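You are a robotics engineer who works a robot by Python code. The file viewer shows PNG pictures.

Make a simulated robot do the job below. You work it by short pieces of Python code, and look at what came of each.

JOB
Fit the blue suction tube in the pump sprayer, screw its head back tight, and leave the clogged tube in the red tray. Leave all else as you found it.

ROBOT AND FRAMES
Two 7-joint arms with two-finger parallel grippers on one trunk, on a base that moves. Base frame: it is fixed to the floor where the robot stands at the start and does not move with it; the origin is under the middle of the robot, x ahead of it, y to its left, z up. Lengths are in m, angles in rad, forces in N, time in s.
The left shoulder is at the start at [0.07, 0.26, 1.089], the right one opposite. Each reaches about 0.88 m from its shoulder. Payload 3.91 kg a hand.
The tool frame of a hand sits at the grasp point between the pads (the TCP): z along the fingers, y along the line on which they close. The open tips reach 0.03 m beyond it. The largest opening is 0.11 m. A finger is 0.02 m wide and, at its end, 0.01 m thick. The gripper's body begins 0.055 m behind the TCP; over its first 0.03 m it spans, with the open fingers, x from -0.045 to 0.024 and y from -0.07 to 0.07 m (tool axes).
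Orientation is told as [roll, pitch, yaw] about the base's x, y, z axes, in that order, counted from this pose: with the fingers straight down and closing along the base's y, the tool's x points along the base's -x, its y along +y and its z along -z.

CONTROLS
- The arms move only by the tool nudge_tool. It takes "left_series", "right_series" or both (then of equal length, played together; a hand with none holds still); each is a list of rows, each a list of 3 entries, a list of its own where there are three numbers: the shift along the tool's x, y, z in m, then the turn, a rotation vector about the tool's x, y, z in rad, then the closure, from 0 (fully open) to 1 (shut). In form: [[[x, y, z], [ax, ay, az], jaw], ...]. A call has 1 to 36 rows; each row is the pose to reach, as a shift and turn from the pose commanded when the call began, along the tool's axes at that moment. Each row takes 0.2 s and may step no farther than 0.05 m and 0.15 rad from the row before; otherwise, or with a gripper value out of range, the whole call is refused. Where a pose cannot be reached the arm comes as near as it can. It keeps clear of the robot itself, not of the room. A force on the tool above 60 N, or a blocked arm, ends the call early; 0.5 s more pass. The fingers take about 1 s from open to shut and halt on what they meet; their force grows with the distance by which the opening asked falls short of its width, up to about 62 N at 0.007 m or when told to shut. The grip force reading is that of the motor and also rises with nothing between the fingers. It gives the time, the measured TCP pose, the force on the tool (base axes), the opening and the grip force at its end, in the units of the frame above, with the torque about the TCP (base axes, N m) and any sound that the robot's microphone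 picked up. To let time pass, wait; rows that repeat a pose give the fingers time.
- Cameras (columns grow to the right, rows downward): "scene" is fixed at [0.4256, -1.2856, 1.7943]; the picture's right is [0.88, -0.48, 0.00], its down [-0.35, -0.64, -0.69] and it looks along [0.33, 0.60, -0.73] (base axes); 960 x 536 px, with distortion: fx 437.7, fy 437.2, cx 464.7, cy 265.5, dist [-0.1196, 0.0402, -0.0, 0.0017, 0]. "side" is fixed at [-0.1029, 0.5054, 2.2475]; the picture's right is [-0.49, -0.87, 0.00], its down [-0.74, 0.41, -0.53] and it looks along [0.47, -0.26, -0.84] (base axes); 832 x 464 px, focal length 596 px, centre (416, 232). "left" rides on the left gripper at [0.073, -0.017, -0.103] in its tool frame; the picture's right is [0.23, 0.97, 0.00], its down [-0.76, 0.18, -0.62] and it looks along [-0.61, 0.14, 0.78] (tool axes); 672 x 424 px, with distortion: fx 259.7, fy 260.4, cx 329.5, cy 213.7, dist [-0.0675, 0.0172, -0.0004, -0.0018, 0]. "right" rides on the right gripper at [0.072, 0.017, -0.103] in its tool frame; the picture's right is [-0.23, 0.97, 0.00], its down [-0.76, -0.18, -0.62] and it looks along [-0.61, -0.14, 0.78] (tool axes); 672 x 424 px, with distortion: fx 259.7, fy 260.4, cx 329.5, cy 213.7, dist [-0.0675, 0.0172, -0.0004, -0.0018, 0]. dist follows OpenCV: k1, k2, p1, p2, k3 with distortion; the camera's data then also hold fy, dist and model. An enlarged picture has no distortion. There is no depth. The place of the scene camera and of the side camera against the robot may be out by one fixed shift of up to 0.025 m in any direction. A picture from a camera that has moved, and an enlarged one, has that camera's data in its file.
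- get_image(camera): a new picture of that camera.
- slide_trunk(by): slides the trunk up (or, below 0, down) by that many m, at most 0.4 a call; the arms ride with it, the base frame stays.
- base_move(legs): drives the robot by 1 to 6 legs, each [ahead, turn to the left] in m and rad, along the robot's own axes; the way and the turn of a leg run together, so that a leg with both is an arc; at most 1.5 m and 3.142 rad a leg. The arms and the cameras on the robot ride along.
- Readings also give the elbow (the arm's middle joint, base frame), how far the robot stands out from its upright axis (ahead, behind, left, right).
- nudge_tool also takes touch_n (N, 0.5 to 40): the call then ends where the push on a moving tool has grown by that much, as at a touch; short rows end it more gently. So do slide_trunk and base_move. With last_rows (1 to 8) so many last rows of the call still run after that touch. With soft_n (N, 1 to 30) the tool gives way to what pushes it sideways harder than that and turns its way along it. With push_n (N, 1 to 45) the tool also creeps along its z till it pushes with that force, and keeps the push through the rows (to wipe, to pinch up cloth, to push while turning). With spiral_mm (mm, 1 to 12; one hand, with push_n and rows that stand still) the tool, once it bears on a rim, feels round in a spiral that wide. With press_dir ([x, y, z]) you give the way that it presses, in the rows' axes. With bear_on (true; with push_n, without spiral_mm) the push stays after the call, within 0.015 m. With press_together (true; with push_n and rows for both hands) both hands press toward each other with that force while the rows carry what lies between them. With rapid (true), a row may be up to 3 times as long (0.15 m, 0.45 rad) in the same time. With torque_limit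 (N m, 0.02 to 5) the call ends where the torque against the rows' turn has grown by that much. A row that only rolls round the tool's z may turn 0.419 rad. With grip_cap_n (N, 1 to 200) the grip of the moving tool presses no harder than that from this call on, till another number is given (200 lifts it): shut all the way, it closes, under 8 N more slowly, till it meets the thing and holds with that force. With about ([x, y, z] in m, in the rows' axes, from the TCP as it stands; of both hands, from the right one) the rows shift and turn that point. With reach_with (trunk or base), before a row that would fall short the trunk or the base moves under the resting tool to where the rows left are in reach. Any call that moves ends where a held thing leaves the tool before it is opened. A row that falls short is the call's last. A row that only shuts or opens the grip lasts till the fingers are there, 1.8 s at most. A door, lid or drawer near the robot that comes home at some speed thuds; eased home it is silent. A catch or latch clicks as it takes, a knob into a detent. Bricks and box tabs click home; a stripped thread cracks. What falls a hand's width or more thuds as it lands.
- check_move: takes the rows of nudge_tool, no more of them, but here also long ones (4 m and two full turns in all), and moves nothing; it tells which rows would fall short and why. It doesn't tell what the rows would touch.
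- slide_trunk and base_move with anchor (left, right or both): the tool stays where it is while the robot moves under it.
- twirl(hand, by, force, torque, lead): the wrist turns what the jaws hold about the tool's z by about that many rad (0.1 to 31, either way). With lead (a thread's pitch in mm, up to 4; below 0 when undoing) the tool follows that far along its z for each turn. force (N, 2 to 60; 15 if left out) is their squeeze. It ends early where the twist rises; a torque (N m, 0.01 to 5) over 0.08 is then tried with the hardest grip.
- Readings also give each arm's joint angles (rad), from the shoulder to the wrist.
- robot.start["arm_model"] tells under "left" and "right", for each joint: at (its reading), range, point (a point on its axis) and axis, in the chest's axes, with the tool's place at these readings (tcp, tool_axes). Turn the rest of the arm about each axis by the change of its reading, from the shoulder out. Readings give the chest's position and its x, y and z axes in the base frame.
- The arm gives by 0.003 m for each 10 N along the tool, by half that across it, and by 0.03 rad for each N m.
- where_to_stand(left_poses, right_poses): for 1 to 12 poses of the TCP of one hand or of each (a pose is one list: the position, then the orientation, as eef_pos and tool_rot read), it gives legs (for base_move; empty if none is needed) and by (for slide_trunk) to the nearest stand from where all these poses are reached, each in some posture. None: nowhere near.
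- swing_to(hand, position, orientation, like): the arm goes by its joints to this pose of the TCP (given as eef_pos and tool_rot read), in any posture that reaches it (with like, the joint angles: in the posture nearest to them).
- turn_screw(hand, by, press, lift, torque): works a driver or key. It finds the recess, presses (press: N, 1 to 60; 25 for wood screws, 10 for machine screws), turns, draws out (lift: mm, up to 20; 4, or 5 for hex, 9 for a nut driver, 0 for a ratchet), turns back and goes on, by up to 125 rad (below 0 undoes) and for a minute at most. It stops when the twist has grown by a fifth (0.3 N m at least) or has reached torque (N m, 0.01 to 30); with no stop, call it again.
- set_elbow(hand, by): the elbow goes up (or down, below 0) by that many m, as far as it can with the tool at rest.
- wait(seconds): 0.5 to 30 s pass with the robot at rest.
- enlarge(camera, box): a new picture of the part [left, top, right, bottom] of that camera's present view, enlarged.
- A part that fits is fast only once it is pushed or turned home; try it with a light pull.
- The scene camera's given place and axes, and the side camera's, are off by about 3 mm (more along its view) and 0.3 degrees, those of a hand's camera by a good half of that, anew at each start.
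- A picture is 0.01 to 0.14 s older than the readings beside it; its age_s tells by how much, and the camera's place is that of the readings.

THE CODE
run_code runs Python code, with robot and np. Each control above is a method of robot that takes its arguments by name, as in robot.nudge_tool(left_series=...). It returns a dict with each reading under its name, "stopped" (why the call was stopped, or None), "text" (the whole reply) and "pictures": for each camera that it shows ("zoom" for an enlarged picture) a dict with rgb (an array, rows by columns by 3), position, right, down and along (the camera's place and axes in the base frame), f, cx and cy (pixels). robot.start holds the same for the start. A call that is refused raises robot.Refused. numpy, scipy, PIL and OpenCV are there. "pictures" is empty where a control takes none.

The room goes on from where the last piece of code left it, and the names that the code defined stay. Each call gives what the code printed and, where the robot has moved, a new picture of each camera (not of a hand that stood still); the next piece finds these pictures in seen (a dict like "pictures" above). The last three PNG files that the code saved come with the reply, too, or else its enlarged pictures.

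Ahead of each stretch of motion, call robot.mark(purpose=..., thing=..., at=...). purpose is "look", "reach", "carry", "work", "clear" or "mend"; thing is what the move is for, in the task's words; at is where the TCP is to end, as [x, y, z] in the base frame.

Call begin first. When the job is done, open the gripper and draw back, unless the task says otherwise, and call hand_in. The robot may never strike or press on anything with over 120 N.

Request:
begin()

```text
The code runs in /workdir/runs/start0.
t: 0.0
left_eef_pos: [0.1949, 0.635, 1.0223]
left_tool_rot: [-0.002, 0.002, 0.003]
left_wrist_force: [0.6, 0.4, 0.7]
left_torque: [-0.02, 0.01, 0.0]
left_width: 0.11
left_grasp_force: 0.0
left_joint angles: [2.443, 0.33, 1.407, 2.021, 0.993, 0.634, 2.096]
left_elbow: [0.2892, 0.4131, 1.3573]
right_eef_pos: [0.3113, 0.0549, 1.0593]
right_tool_rot: [0.0, 0.0, 0.0]
right_wrist_force: [0.3, -0.3, 0.7]
right_torque: [0.01, 0.04, 0.05]
right_width: 0.1101
right_grasp_force: 0.0
right_joint angles: [2.321, -0.094, -1.48, 1.943, -1.25, 0.686, -2.525]
right_elbow: [0.3396, -0.1931, 1.3468]
trunk travel left (down, up): [-0.599, 0.341]
robot x, y, heading: [0.0001, 0.0009, 0.004]
stands out: [0.423, 0.284, 0.706, 0.323]
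chest position: [0.0007, -0.0, 1.0888]
chest axes: [[1.0, 0.0, -0.0001], [0.0, 1.0, -0.0002], [0.0001, 0.0002, 1.0]]
at 0 s; pictures: scene, right, left, side
```

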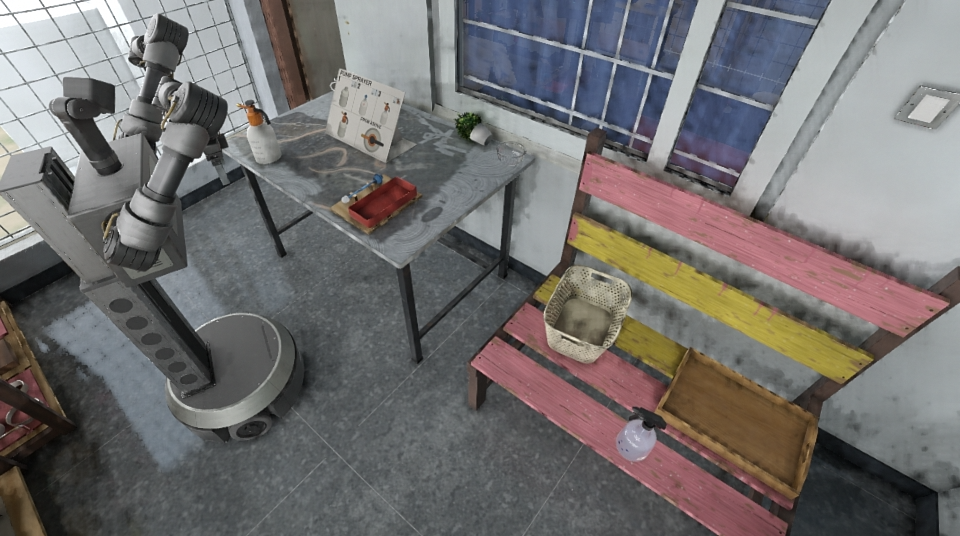

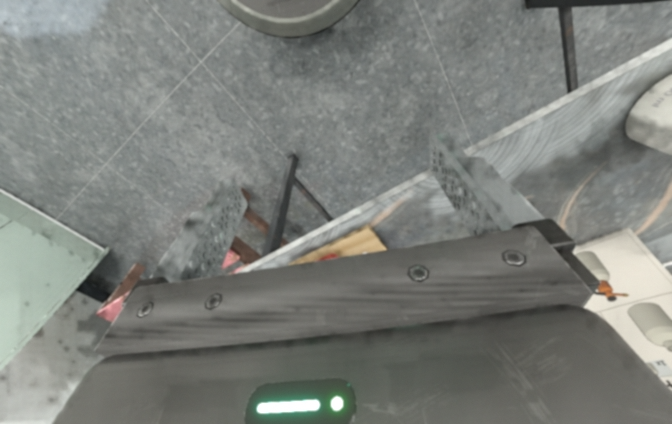

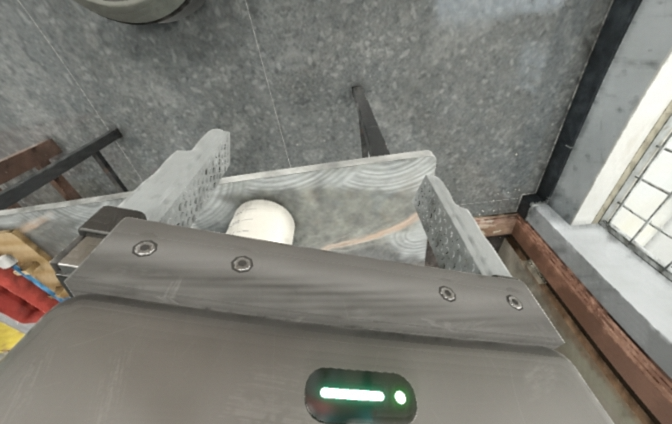

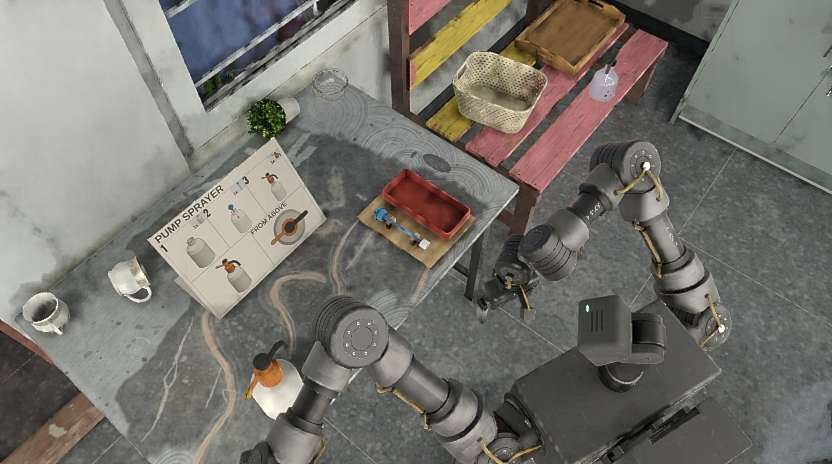

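```python
from PIL import Image
import cv2
def save(p,name):
    Image.fromarray(p['rgb'] if isinstance(p,dict) else p).save(name)
def zoom(cam,box,name):
    r=robot.enlarge(camera=cam,box=box)
    p=r['pictures']['zoom']; save(p,name); return p
z1=zoom('side',[140,130,340,325],'a.png')
z2=zoom('side',[345,160,485,275],'b.png')
z3=zoom('side',[220,325,330,435],'c.png')
print({k:(v if k!='rgb' else v.shape) for k,v in z1.items()})
print(robot.start.keys()); print(robot.start['arm_model'])
```

```text
{'position': array([-0.1029,  0.5054,  2.2475]), 'right': array([-0.487 , -0.8734,  0.    ]), 'down': array([-0.738 ,  0.4115, -0.5348]), 'along': array([ 0.4671, -0.2604, -0.845 ]), 'f': 1417.9, 'cx': 834.8, 'cy': 242.7, 'age_s': 0.025, 'rgb': (464, 832, 3)}
dict_keys(['stopped', 'text', 't', 'left_eef_pos', 'left_tool_rot', 'left_wrist_force', 'left_torque', 'left_width', 'left_grasp_force', 'left_joint angles', 'left_elbow', 'right_eef_pos', 'right_tool_rot', 'right_wrist_force', 'right_torque', 'right_width', 'right_grasp_force', 'right_joint angles', 'right_elbow', 'trunk travel left (down, up)', 'robot x, y, heading', 'stands out', 'chest position', 'chest axes', 'pictures', 'arm_model'])
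{'left': {'at': [2.44398, 0.33074, 1.40604, 2.02092, 0.99274, 0.63373, 2.09597], 'range': [[-1.15192, 2.96706], [-0.40143, 2.56563], [-2.56563, 2.56563], [0.03491, 2.51327], [-1.46608, 1.46608], [-2.00713, 2.00713], [-3.00197, 3.00197]], 'point': [[0.0699, 0.1875, 0.0001], [0.0699, 0.2599, 0.0001], [0.1388, 0.2967, 0.0824], [0.2895, 0.4116, 0.2701], [0.1714, 0.5955, 0.1861], [0.1944, 0.6352, 0.1236], [0.1944, 0.6351, 0.0686]], 'axis': [[0.0, -1.0, -0.0002], [-0.7664, -0.0002, 0.6423], [-0.6075, -0.3245, -0.725], [-0.7218, -0.1554, 0.6744], [-0.4028, -0.6982, -0.5919], [-0.8658, 0.5004, -0.0011], [-0.0008, 0.0008, 1.0]], 'slides': [False, False, False, False, False, False, False], 'tcp': [0.1945, 0.635, -0.0664], 'tool_axes': [[-1.0, -0.0012, -0.0008], [-0.0012, 1.0, -0.0008], [0.0008, -0.0008, -1.0]]}, 'right': {'at': [2.32199, -0.0939, -1.48039, 1.94203, -1.24931, 0.68679, -2.52514], 'range': [[-1.15192, 2.96706], [-0.40143, 2.56563], [-2.56563, 2.56563], [0.03491, 2.51327], [-1.46608, 1.46608], [-2.00713, 2.00713], [-3.00197, 3.00197]], 'point': [[0.0699, -0.1881, 0.0], [0.0699, -0.2604, 0.0], [0.1525, -0.2498, 0.0772], [0.3412, -0.1943, 0.2573], [0.2714, 0.0261, 0.2203], [0.3115, 0.0546, 0.1603], [0.3115, 0.0546, 0.1053]], 'axis': [[0.0, -1.0, -0.0002], [0.6826, 0.0002, -0.7308], [0.7276, 0.0936, 0.6796], [-0.6736, -0.0901, 0.7336], [0.6309, 0.4469, 0.6342], [-0.5781, 0.816, 0.0002], [0.0001, 0.0003, -1.0]], 'slides': [False, False, False, False, False, False, False], 'tcp': [0.3115, 0.0546, -0.0297], 'tool_axes': [[-1.0, 0.0, -0.0001], [0.0, 1.0, 0.0003], [0.0001, 0.0003, -1.0]]}}
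at 0 s; pictures: a.png, b.png, c.png
```

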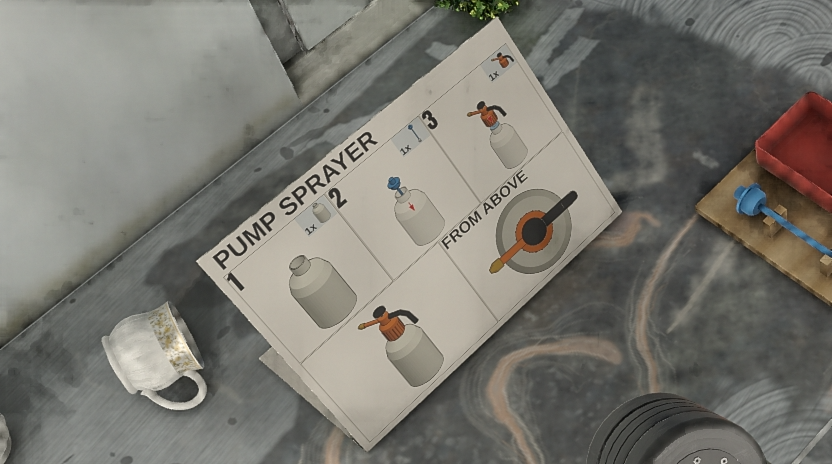

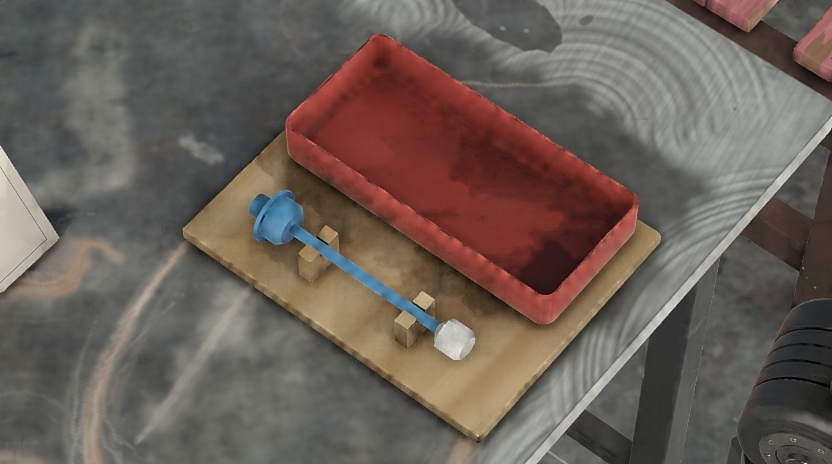

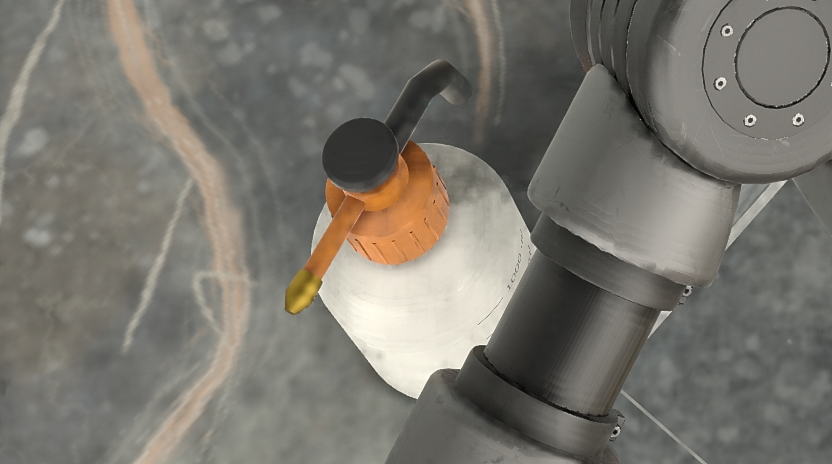

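```python
z4=zoom('scene',[215,90,305,170],'a.png')
z5=zoom('scene',[320,160,430,240],'b.png')
z6=zoom('scene',[315,60,420,170],'c.png')
for z in (z2,z3,z4,z5): print({k:(v if k!='rgb' else v.shape) for k,v in z.items()})
```

```text
{'position': array([-0.1029,  0.5054,  2.2475]), 'right': array([-0.487 , -0.8734,  0.    ]), 'down': array([-0.738 ,  0.4115, -0.5348]), 'along': array([ 0.4671, -0.2604, -0.845 ]), 'f': 2404.2, 'cx': 420.0, 'cy': 290.5, 'age_s': 0.025, 'rgb': (464, 832, 3)}
{'position': array([-0.1029,  0.5054,  2.2475]), 'right': array([-0.487 , -0.8734,  0.    ]), 'down': array([-0.738 ,  0.4115, -0.5348]), 'along': array([ 0.4671, -0.2604, -0.845 ]), 'f': 2513.5, 'cx': 1010.8, 'cy': -392.3, 'age_s': 0.025, 'rgb': (464, 832, 3)}
{'position': array([ 0.4256, -1.2856,  1.7943]), 'right': array([ 0.8752, -0.4837,  0.    ]), 'down': array([-0.3512, -0.6354, -0.6877]), 'along': array([ 0.3326,  0.6019, -0.726 ]), 'f': 2667.7, 'cx': 1785.1, 'cy': 1133.4, 'age_s': 0.043, 'rgb': (538, 960, 3)}
{'position': array([ 0.4256, -1.2856,  1.7943]), 'right': array([ 0.8752, -0.4837,  0.    ]), 'down': array([-0.3512, -0.6354, -0.6877]), 'along': array([ 0.3326,  0.6019, -0.726 ]), 'f': 2857.8, 'cx': 1076.1, 'cy': 704.3, 'age_s': 0.043, 'rgb': (538, 960, 3)}
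at 0 s; pictures: a.png, b.png, c.png
```

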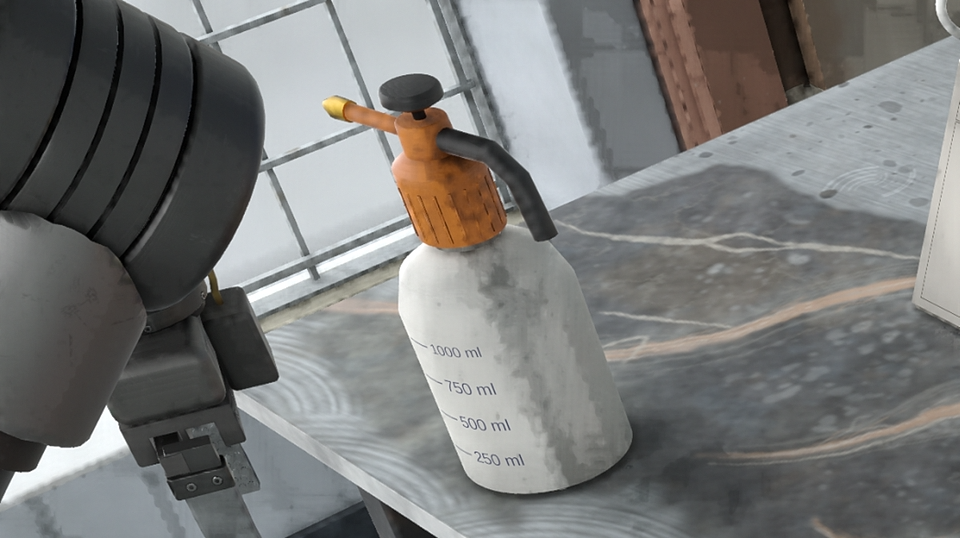

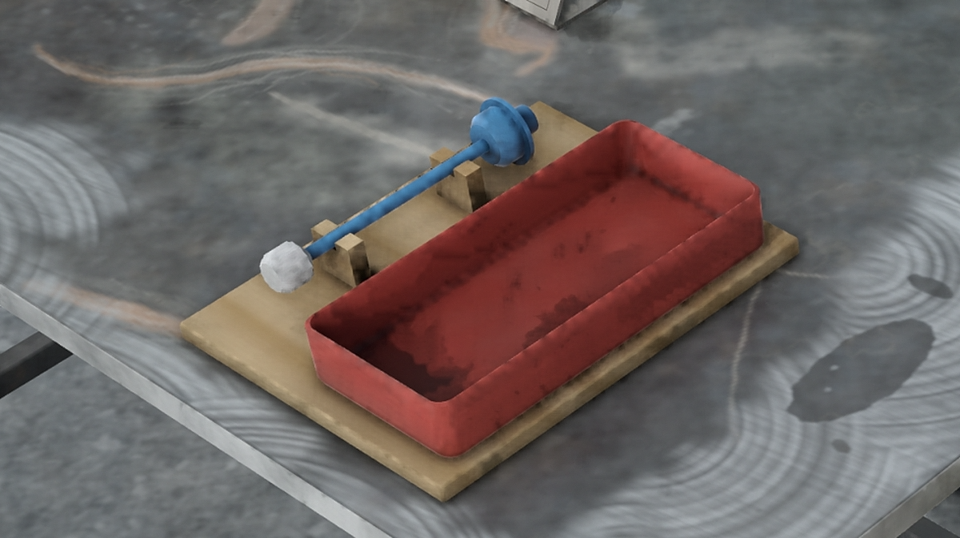

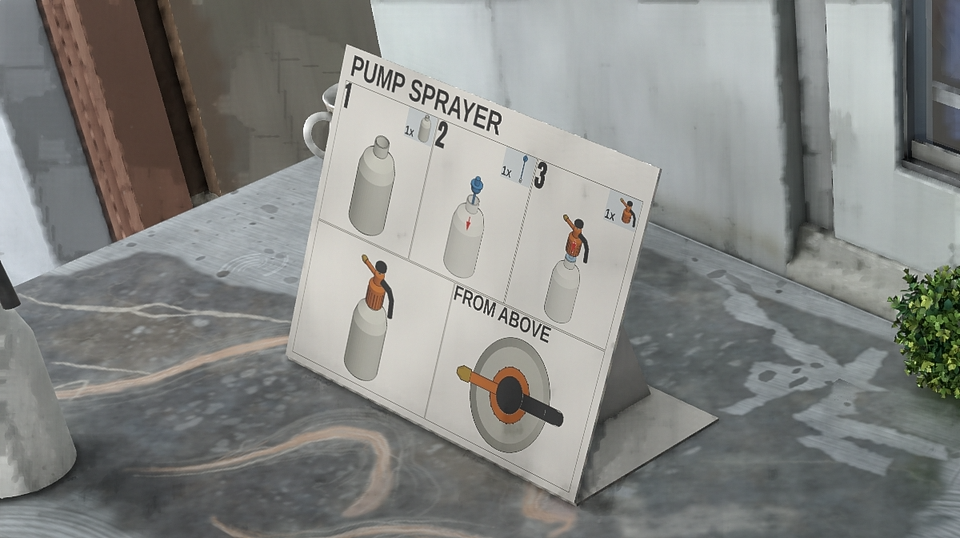

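```python
def ray(p,u,v):
    if 'dist' in p and p['dist'] is not None:
        K=np.array([[p['f'],0,p['cx']],[0,p.get('fy',p['f']),p['cy']],[0,0,1.]])
        x,y=cv2.undistortPoints(np.array([[[u,v]]],float),K,np.array(p['dist'],float))[0,0]
    else:
        x,y=(u-p['cx'])/p['f'],(v-p['cy'])/p['f']
    d=np.array(p['along'])+x*np.array(p['right'])+y*np.array(p['down'])
    return np.array(p['position'],float),d/np.linalg.norm(d)
def tri(*obs):
    A=np.zeros((3,3));b=np.zeros(3);rs=[]
    for p,u,v in obs:
        o,d=ray(p,u,v);M=np.eye(3)-np.outer(d,d);A+=M;b+=M@o;rs.append((o,M))
    X=np.linalg.solve(A,b)
    return X,[round(float(np.linalg.norm(M@(X-o))),4) for o,M in rs]
def onz(p,u,v,z):
    o,d=ray(p,u,v);return o+d*(z-o[2])/d[2]
def proj(p,X):
    X=np.atleast_2d(X)-np.array(p['position'])
    c=np.stack([X@np.array(p['right']),X@np.array(p['down']),X@np.array(p['along'])],1)
    if 'dist' in p and p['dist'] is not None:
        K=np.array([[p['f'],0,p['cx']],[0,p.get('fy',p['f']),p['cy']],[0,0,1.]])
        return cv2.projectPoints(c,np.zeros(3),np.zeros(3),K,np.array(p['dist'],float))[0][:,0]
    return np.stack([p['cx']+p['f']*c[:,0]/c[:,2],p['cy']+p['f']*c[:,1]/c[:,2]],1)
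np.set_printoptions(precision=4,suppress=True)
pts={'knobtop':((z3,360,151),(z4,410,86)),
'nozzle':((z3,291,311),(z4,323,103)),
'handle end':((z3,459,94),(z4,546,236)),
'filter':((z2,454,340),(z5,286,266)),
'bluestem':((z2,258,206),(z5,528,118)),
'bluebase':((z2,295,231),(z5,483,146)),
'board1':((z2,184,230),(z5,540,101)),
'board2':((z2,479,435),(z5,180,323)),
'board3':((z2,660,236),(z5,444,488)),
}
for k,v in pts.items(): print(k,*tri(*v))
S=robot.start['pictures']
print('tablecorner',*tri((S['side'],519,185),(S['scene'],400,266)))
print('tablecorner2',*tri((S['side'],325,68),(S['scene'],536,155)))
z7=zoom('scene',[345,80,400,135],'a.png')
z8=zoom('side',[215,150,300,245],'b.png')
z9=zoom('side',[180,225,260,300],'c.png')
```

```text
knobtop [0.4549 0.5759 1.0213] [0.0039, 0.0039]
nozzle [0.4032 0.6378 0.997 ] [0.0029, 0.0029]
handle end [0.4989 0.5212 0.9333] [0.0039, 0.0039]
filter [0.6561 0.0565 0.7932] [0.0026, 0.0026]
bluestem [0.8275 0.1249 0.7922] [0.0036, 0.0036]
bluebase [0.7942 0.1114 0.7923] [0.0031, 0.0031]
board1 [0.8516 0.1757 0.7657] [0.0033, 0.0033]
board2 [0.5934 0.0714 0.7664] [0.0025, 0.0025]
board3 [ 0.6757 -0.1303  0.7641] [0.0031, 0.0031]
tablecorner [ 0.7169 -0.3208  0.753 ] [0.0013, 0.0013]
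tablecorner2 [ 1.4827 -0.0058  0.764 ] [0.0019, 0.0019]
at 0 s; pictures: a.png, b.png, c.png
```

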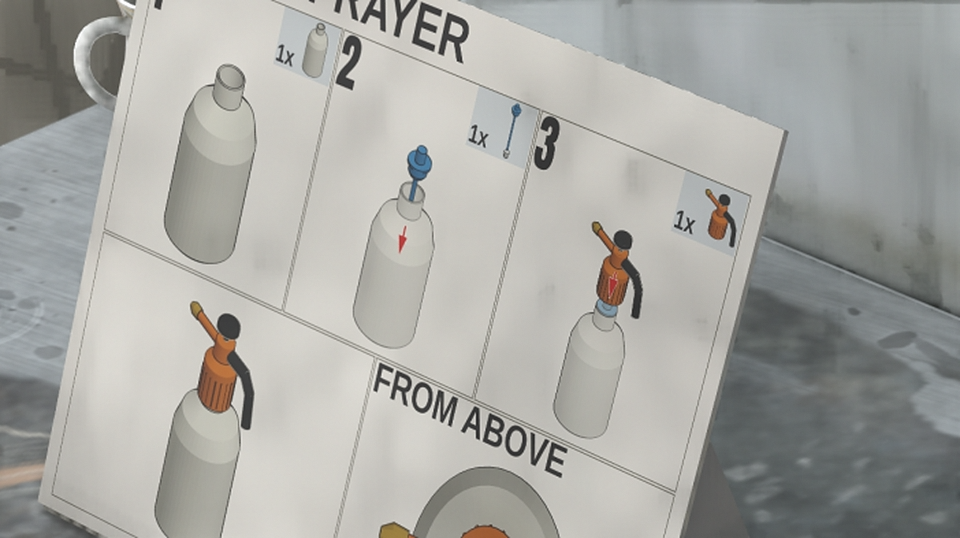

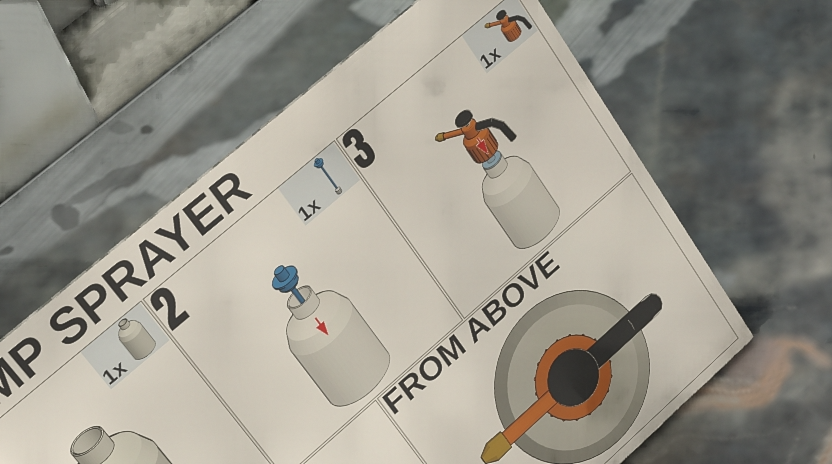

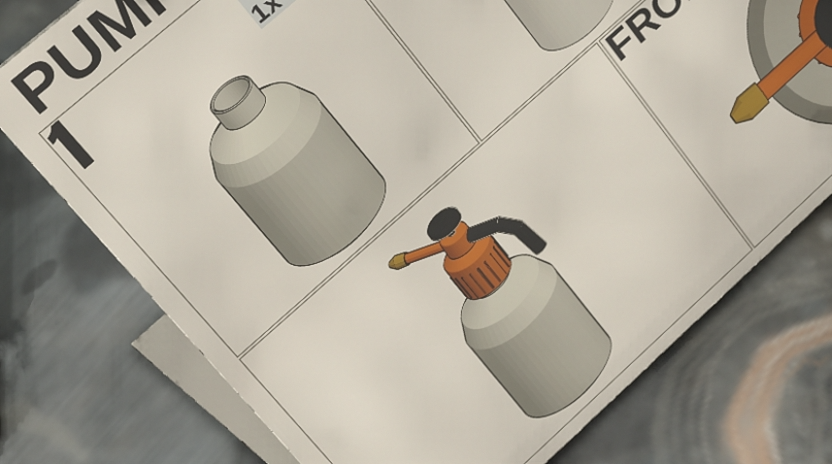

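```python
zl1=zoom('left',[200,120,460,280],'a.png')
zl2=zoom('left',[0,190,130,330],'b.png')
zr1=zoom('right',[220,170,440,290],'c.png')
for z in (zl1,zl2,zr1): print({k:(v if k!='rgb' else v.shape) for k,v in z.items()})
```

```text
{'position': array([0.1209, 0.6189, 1.1257]), 'right': array([-0.2288,  0.9735, -0.0023]), 'down': array([0.7609, 0.1803, 0.6233]), 'along': array([ 0.6072,  0.1409, -0.782 ]), 'f': 655.0, 'cx': 333.4, 'cy': 246.6, 'age_s': 0.04, 'rgb': (422, 672, 3)}
{'position': array([0.1209, 0.6189, 1.1257]), 'right': array([-0.2288,  0.9735, -0.0023]), 'down': array([0.7609, 0.1803, 0.6233]), 'along': array([ 0.6072,  0.1409, -0.782 ]), 'f': 737.3, 'cx': 1055.3, 'cy': 70.8, 'age_s': 0.04, 'rgb': (422, 672, 3)}
{'position': array([0.2399, 0.0702, 1.1627]), 'right': array([0.2263, 0.974 , 0.0004]), 'down': array([ 0.7605, -0.177 ,  0.6248]), 'along': array([ 0.6086, -0.1412, -0.7808]), 'f': 779.7, 'cx': 333.3, 'cy': 161.0, 'age_s': 0.052, 'rgb': (422, 672, 3)}
at 0 s; pictures: a.png, b.png, c.png
```

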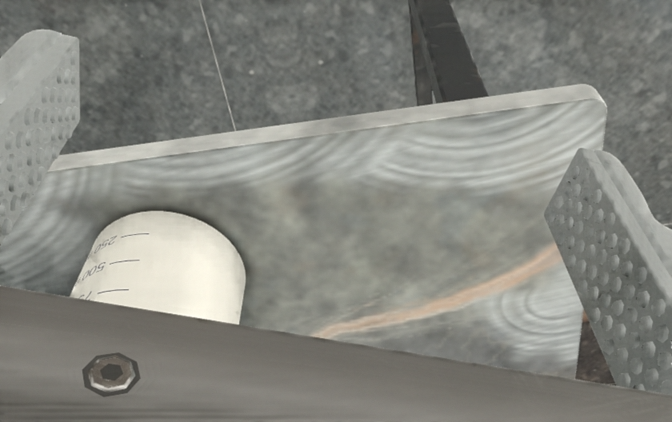

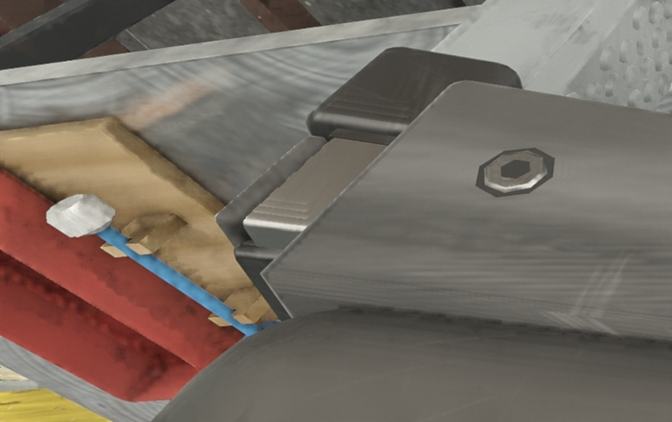

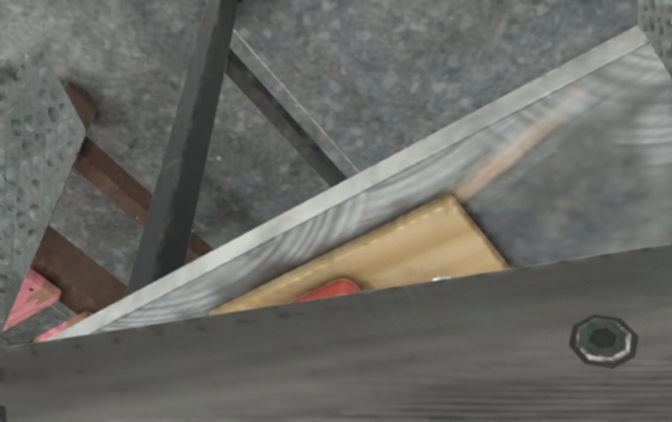

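```python
print(tri((zl2,106,123),(zr1,447,203)))
print(proj(zl2,[[0.5934,0.0714,0.7664],[0.6561,0.0565,0.7932]]),proj(zr1,[[0.5934,0.0714,0.7664],[0.6561,0.0565,0.7932]]))
from PIL import ImageDraw
def overlay(p,P,name,r=3,col=(255,0,255),lines=None):
    im=Image.fromarray(p['rgb']).copy();d=ImageDraw.Draw(im)
    if P is not None and len(P):
        for u,v in proj(p,P): d.ellipse([u-r,v-r,u+r,v+r],outline=col)
    for L in (lines or []):
        q=proj(p,L); d.line([tuple(x) for x in q],fill=(0,255,0),width=1)
    im.save(name)
za=zoom('side',[465,255,555,335],'a.png')
zb=zoom('scene',[190,120,260,200],'b.png')
R0=np.array(robot.start['right_eef_pos']);L0=np.array(robot.start['left_eef_pos'])
def tips(T): return [T+[sx*0.01,sy*0.055,-0.03] for sx in(-1,1) for sy in (-1,1)]+[T]
overlay(za,tips(R0),'a.png');overlay(zb,tips(L0),'b.png')
zr2=zoom('right',[560,20,672,180],'c.png')
```

```text
(array([0.6055, 0.0648, 0.7573]), [0.0035, 0.0035])
[[ 93.3221 126.1793]
 [ 79.731  214.5227]] [[453.7447 192.2475]
 [449.0126 287.3051]]
at 0 s; pictures: a.png, b.png, c.png
```

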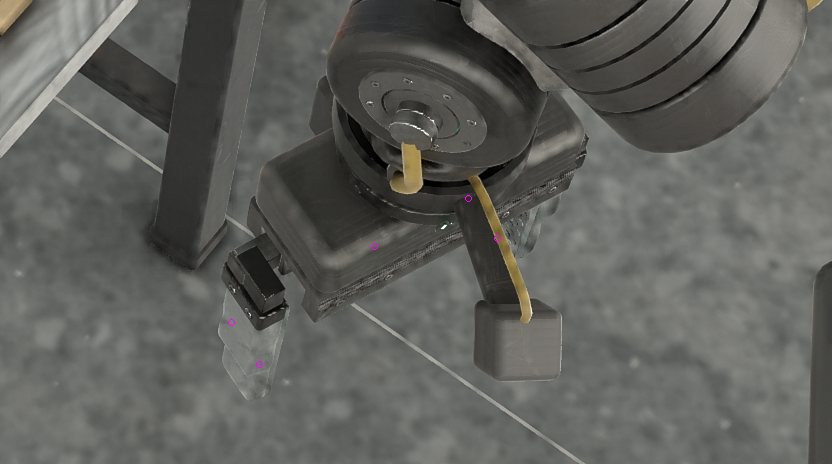

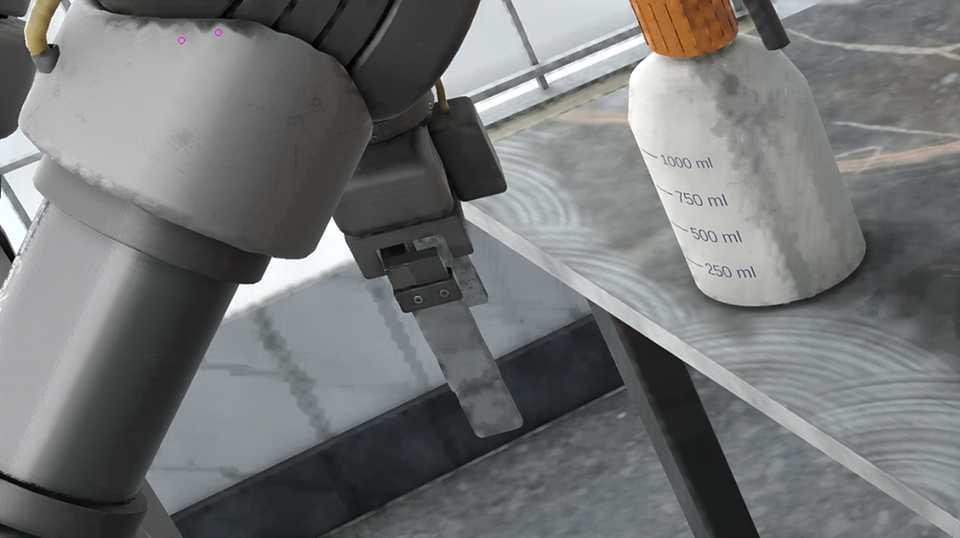

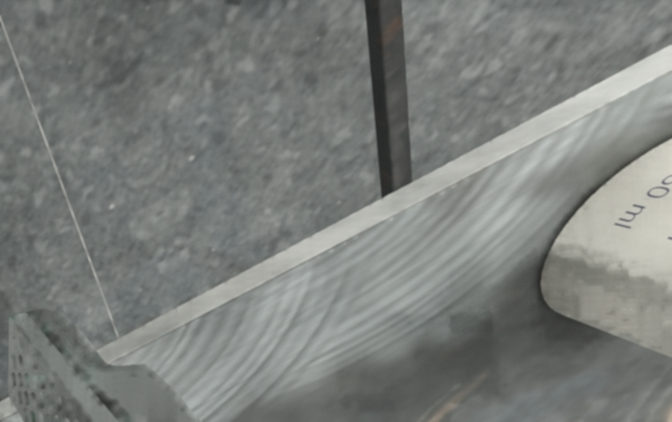

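```python
def fbox(T,R,w):
    Ls=[]
    for s in (-1,1):
        c=[T+R@np.array([x,s*y,0.03]) for x,y in ((-.01,w/2),(.01,w/2),(.01,w/2+.01),(-.01,w/2+.01),(-.01,w/2))]
        Ls.append(c)
    return Ls
Rd=np.diag([-1.,1,-1])
zb=zoom('scene',[203,155,243,195],'b.png')
za=zoom('side',[470,295,510,330],'a.png')
overlay(za,None,'a.png',lines=fbox(R0,Rd,.11));overlay(zb,None,'b.png',lines=fbox(R0,Rd,.11))
overlay(S['right'],None,'c.png',lines=fbox(R0,Rd,.11))
print(proj(za,fbox(R0,Rd,.11)[1]),proj(zb,fbox(R0,Rd,.11)[0]),za['f'],zb['f'])
```

```text
[[259.3662 207.9051]
 [323.4339 303.5358]
 [272.8619 330.4381]
 [209.0243 234.4307]
 [259.3662 207.9051]] [[624.4629 378.547 ]
 [535.0215 402.708 ]
 [541.0594 424.7792]
 [630.8874 400.3913]
 [624.4629 378.547 ]] 7899.7 5441.2
at 0 s; pictures: a.png, b.png, c.png
```

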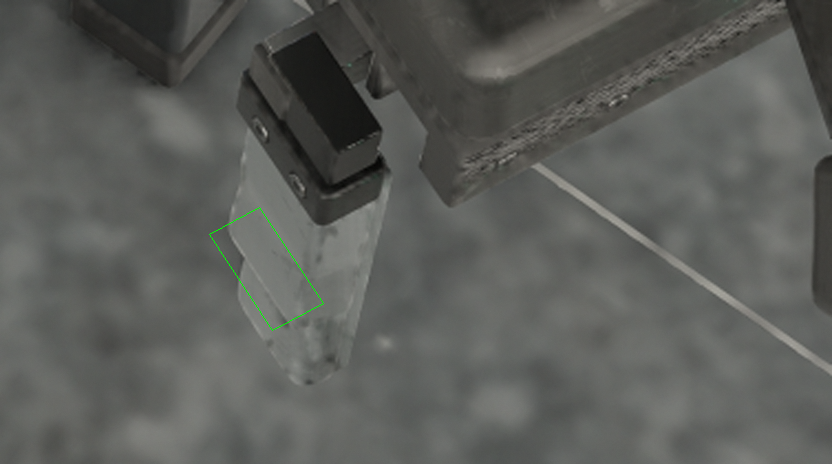

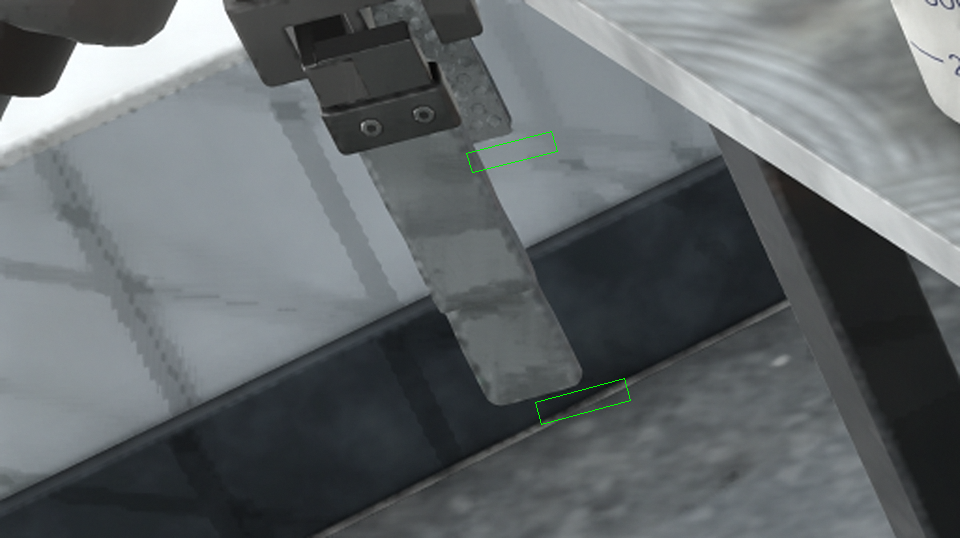

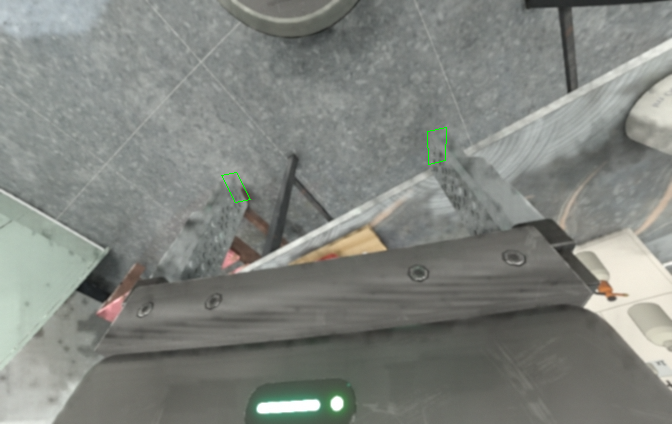

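```python
s1=zoom('scene',[232,96,282,134],'a.png')
s2=zoom('scene',[238,120,288,168],'b.png')
s3=zoom('side',[240,335,305,422],'c.png')
```

```text
at 0 s; pictures: a.png, b.png, c.png
```

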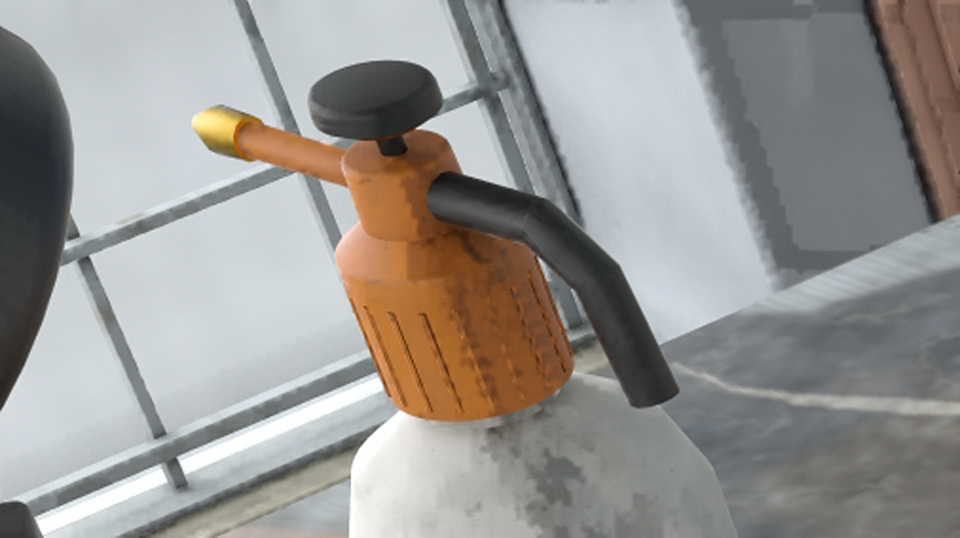

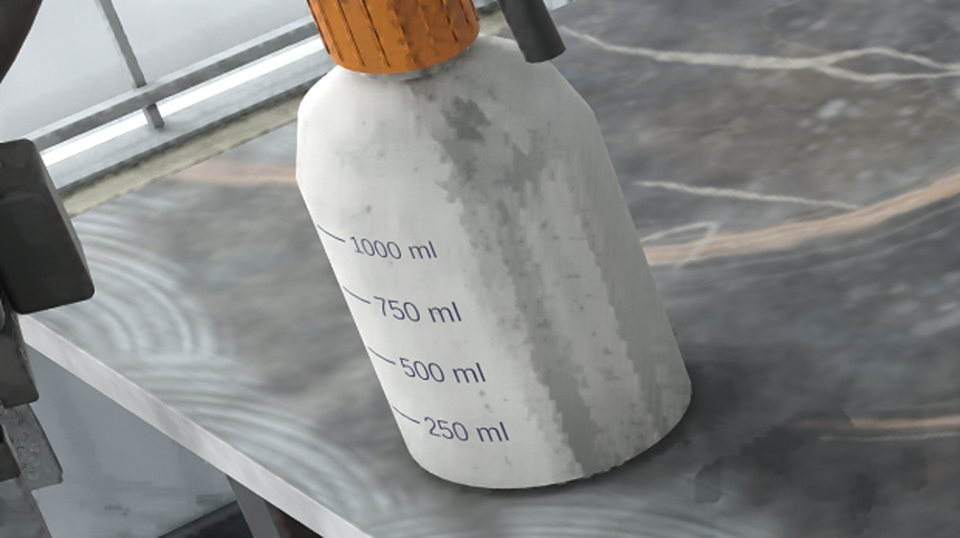

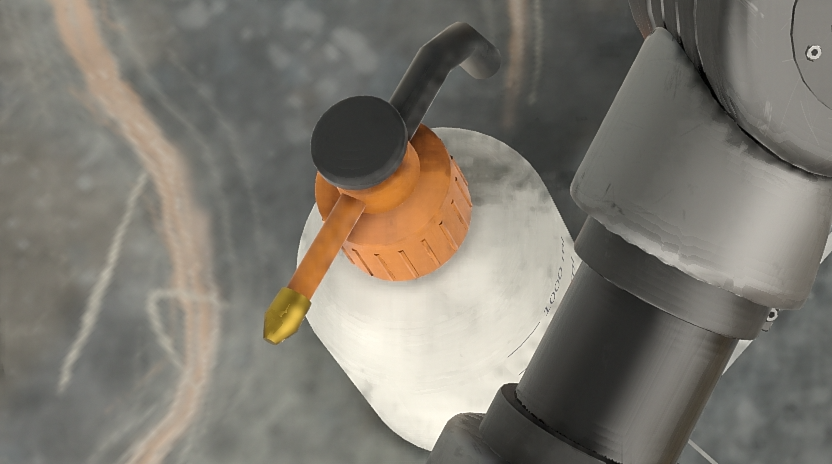

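```python
from scipy.optimize import least_squares
from scipy.spatial.transform import Rotation as Rot
def camname(p):
    if np.allclose(p['position'],S['scene']['position'],atol=1e-3): return 'scene'
    if np.allclose(p['position'],S['side']['position'],atol=1e-3): return 'side'
    return None
CAL=np.zeros(15)
def fix(p,x=None):
    x=CAL if x is None else x
    n=camname(p)
    if n is None: return p
    o=3 if n=='scene' else 9
    q=dict(p);q['position']=np.array(p['position'])+x[:3]+x[o:o+3]
    R=Rot.from_rotvec(x[o+3:o+6]).as_matrix()
    for k in('right','down','along'): q[k]=R@np.array(p[k])
    return q
shared=[[(s3,357,137),(s1,371,85)],[(s3,271,338),(s1,195,124)],[(s3,481,62),(s1,655,396)],
 [(z2,454,340),(z5,286,266),(zl2,81,215)],[(z2,258,206),(z5,528,118)],[(z2,295,231),(z5,483,146)],
 [(z2,184,230),(z5,540,101)],[(z2,479,435),(z5,180,323),(zl2,106,123),(zr1,447,203)],[(z2,660,236),(z5,444,488)],
 [(S['side'],519,185),(S['scene'],400,266)],[(z1,196,262),(z6,347,45)],[(z1,498,18),(z6,659,168)],[(z1,621,212),(z6,575,502)],[(z1,369,451),(z6,286,357)]]
known=[(za,R0+[0,0.060,-0.028],(290,325)),(zb,R0+[0,-0.063,-0.028],(537,398)),(zb,R0+[0.01,0.055,-0.028],(513,132))]
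def perp(p,u,v,X):
    o,d=ray(p,u,v);e=X-o;return e-d*(e@d)
def res(x):
    r=[x[:3]/0.015,x[3:6]/0.003,x[9:12]/0.003,x[6:9]/0.005,x[12:15]/0.005]
    for ob in shared:
        ob2=[(fix(p,x),u,v) for p,u,v in ob]
        X,_=tri(*ob2[:2])
        for i,(p,u,v) in enumerate(ob2): r.append(perp(p,u,v,X)/(0.001 if i<2 else 0.004))
    for p,X,(u,v) in known: r.append(perp(fix(p,x),u,v,X)/0.0015)
    return np.concatenate(r)
sol=least_squares(res,np.zeros(15));CAL=sol.x;print(CAL,sol.cost)
for ob in shared: print(*tri(*[(fix(p),u,v) for p,u,v in ob[:2]]),[perp(p,u,v,tri(*[(fix(p),u,v) for p,u,v in ob[:2]])[0]) for p,u,v in ob[2:]])
def circ(c,r,z,n=48): 
    t=np.linspace(0,2*np.pi,n);return np.stack([c[0]+r*np.cos(t),c[1]+r*np.sin(t),np.full(n,z)],1)
```

```text
[ 0.0124 -0.0002 -0.0028  0.0003  0.0001 -0.0003 -0.0014  0.0035  0.0016
  0.0002 -0.0001  0.0001 -0.0011  0.     -0.0032] 15.769156243005611
[0.4644 0.5722 1.0187] [0.0005, 0.0005] []
[0.4135 0.6336 0.9932] [0.0006, 0.0006] []
[0.5092 0.5172 0.9308] [0.0001, 0.0001] []
[0.6646 0.052  0.7912] [0.0004, 0.0004] [array([0.0022, 0.0012, 0.0016])]
[0.8355 0.12   0.7902] [0.0009, 0.0009] []
[0.8023 0.1066 0.7903] [0.0006, 0.0006] []
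[0.8595 0.1707 0.7638] [0.0005, 0.0005] []
[0.602  0.0671 0.7644] [0.0002, 0.0002] [array([ 0.003 , -0.0016,  0.0063]), array([-0.001 ,  0.0015, -0.0009])]
[ 0.6839 -0.1347  0.7624] [0.0012, 0.0012] []
[ 0.7247 -0.325   0.7518] [0.0027, 0.0027] []
[0.885  0.7004 1.0153] [0.0007, 0.0007] []
[1.0391 0.3092 1.0173] [0.0001, 0.0001] []
[0.9024 0.2545 0.7572] [0.0001, 0.0001] []
[0.7451 0.6407 0.7562] [0.0007, 0.0007] []
at 0 s; pictures: none, as the robot has not moved
```

```python
B=np.array([0.4644,0.5722])
def silr(p,u,v,c=None):
    c=B if c is None else c
    o,d=ray(fix(p),u,v); t=((c-o[:2])@d[:2])/(d[:2]@d[:2]); X=o+t*d
    e=X[:2]-c; return round(float(np.cross(d[:2],e)/np.linalg.norm(d[:2])),4),round(float(X[2]),4)
for n,p,L in (('s1',s1,[(308,100),(441,95),(342,165),(449,147),(360,224),(336,258),(395,405),(574,358),(537,260),(352,472),(712,468)]),
  ('s2',s2,[(299,108),(296,177),(408,450),(691,385),(595,117)]),
  ('s3',s3,[(322,345),(390,425),(565,220),(471,200),(340,252),(318,168),(398,110)])):
    print(n,[ (uv,silr(p,*uv)) for uv in L])
TZ=0.752
prof=[(0.05,TZ),(0.05,0.885),(0.042,0.905),(0.029,0.932),(0.029,0.972),(0.0165,0.98),(0.0165,1.0),(0.019,1.011),(0.019,1.0187)]
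for p,n in((s1,'a.png'),(s2,'b.png'),(s3,'c.png')): overlay(fix(p),None,n,lines=[circ(B,r,z) for r,z in prof])
```

```text
s1 [((308, 100), (0.0181, 1.0184)), ((441, 95), (-0.0184, 1.0118)), ((342, 165), (0.0159, 0.9973)), ((449, 147), (-0.0152, 0.9959)), ((360, 224), (0.0173, 0.9786)), ((336, 258), (0.0276, 0.9701)), ((395, 405), (0.0277, 0.921)), ((574, 358), (-0.0278, 0.9231)), ((537, 260), (-0.0277, 0.9561)), ((352, 472), (0.0472, 0.9034)), ((712, 468), (-0.056, 0.8781))]
s2 [((299, 108), (0.0458, 0.9061)), ((296, 177), (0.0566, 0.8798)), ((408, 450), (0.0574, 0.7561)), ((691, 385), (-0.0562, 0.7531)), ((595, 117), (-0.0565, 0.8759))]
s3 [((322, 345), (0.0578, 0.8662)), ((390, 425), (0.0554, 0.7335)), ((565, 220), (-0.0581, 0.8305)), ((471, 200), (-0.0265, 0.9)), ((340, 252), (0.03, 0.9318)), ((318, 168), (0.0188, 1.0139)), ((398, 110), (-0.0188, 1.0196))]
at 0 s; pictures: a.png, b.png, c.png
```

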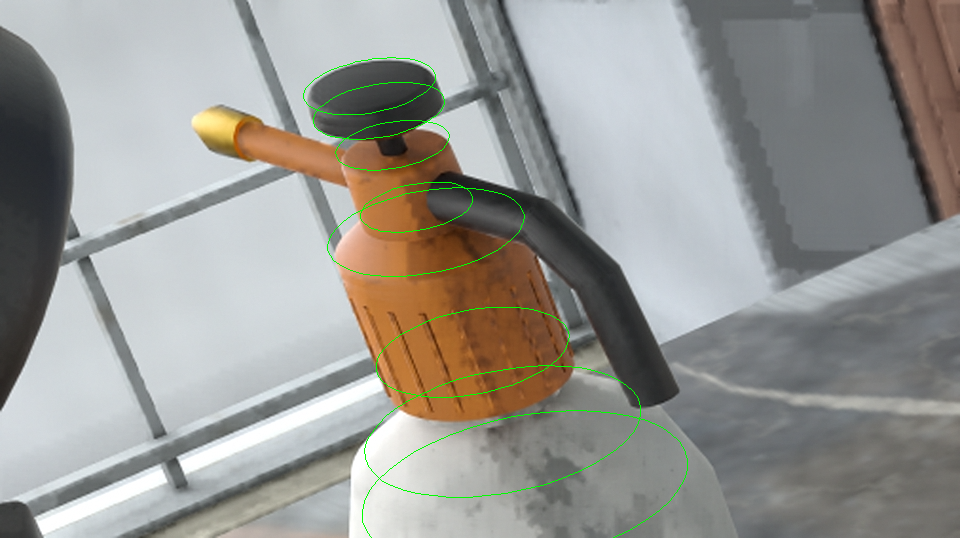

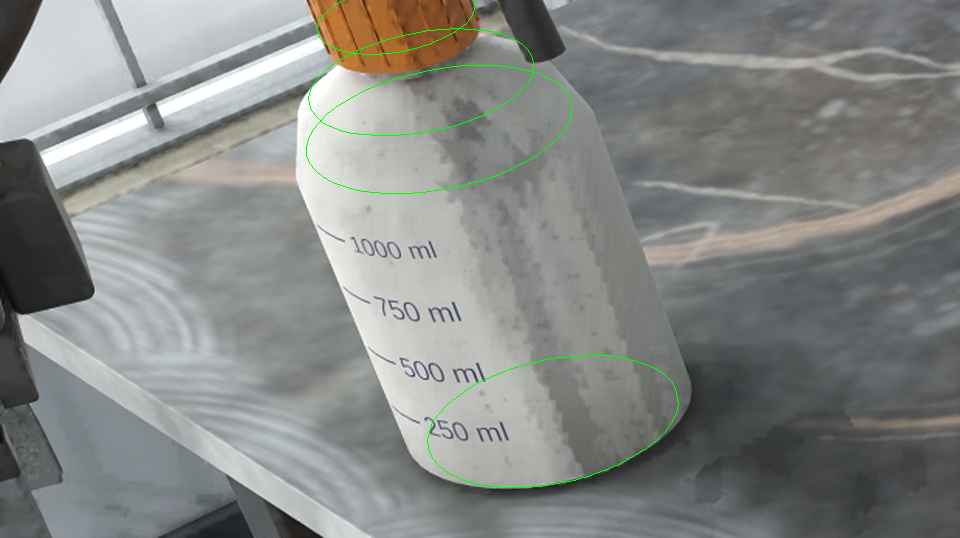

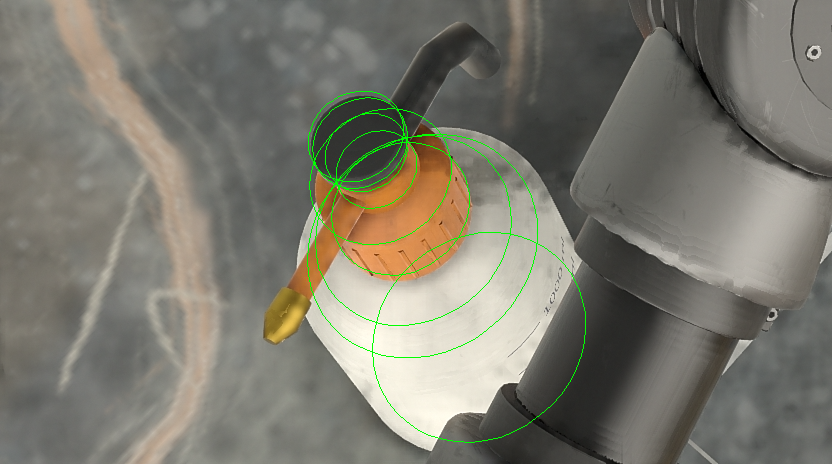

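```python
for z in (0.752,0.756):
  for p,L in ((s2,[(408,450),(440,478),(500,488),(580,478),(650,448),(685,410),(691,385)]),(zl1,[(100,233),(125,214),(155,209),(190,216),(225,238),(244,268)]),(zr2,[(541,285),(550,245),(580,205),(620,170),(670,140)])):
    print(z,[ (round(float(np.degrees(np.arctan2(*(onz(fix(p),*uv,z)[:2]-B)[::-1])))),round(float(np.linalg.norm(onz(fix(p),*uv,z)[:2]-B)),4)) for uv in L])
zc=zoom('side',[255,195,320,255],'a.png')
C=[np.array(x) for x in ([0.885,0.7004,1.0153],[1.0391,0.3092,1.0173],[0.9024,0.2545,0.7572],[0.7451,0.6407,0.7562])]
W=np.linalg.norm(C[1]-C[0]);H=np.linalg.norm(C[3]-C[0]);print(W,H)
k=4000
M=cv2.getPerspectiveTransform(proj(fix(zc),C).astype('f4'),np.array([[0,0],[W*k,0],[W*k,H*k],[0,H*k]],'f4'))
im=cv2.warpPerspective(zc['rgb'],M,(int(W*k),int(H*k)));save(im[int(H*k/2):,int(W*k/2):],'a.png')
k=2400
M=cv2.getPerspectiveTransform(proj(fix(z1),C).astype('f4'),np.array([[0,0],[W*k,0],[W*k,H*k],[0,H*k]],'f4'))
im=cv2.warpPerspective(z1['rgb'],M,(int(W*k),int(H*k)));save(im,'b.png')
t1=zoom('side',[368,200,438,256],'c.png')
```

```text
0.752 [(174, 0.0579), (-157, 0.0543), (-126, 0.0506), (-89, 0.0495), (-53, 0.0511), (-21, 0.0532), (0, 0.0563)]
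0.752 [(-117, 0.0585), (-144, 0.0595), (-165, 0.0592), (170, 0.0577), (140, 0.0561), (109, 0.0565)]
0.752 [(-56, 0.053), (-87, 0.0514), (-113, 0.0501), (-137, 0.0497), (-162, 0.0501)]
0.756 [(-179, 0.0574), (-150, 0.0573), (-122, 0.0565), (-89, 0.0565), (-58, 0.0568), (-28, 0.0558), (-8, 0.0565)]
0.756 [(-121, 0.0592), (-146, 0.0616), (-167, 0.062), (171, 0.0608), (142, 0.0587), (112, 0.0576)]
0.756 [(-61, 0.0555), (-90, 0.0557), (-113, 0.055), (-135, 0.0542), (-158, 0.0534)]
0.42046194833777767 0.3004478490520444
at 0 s; pictures: a.png, b.png, c.png
```

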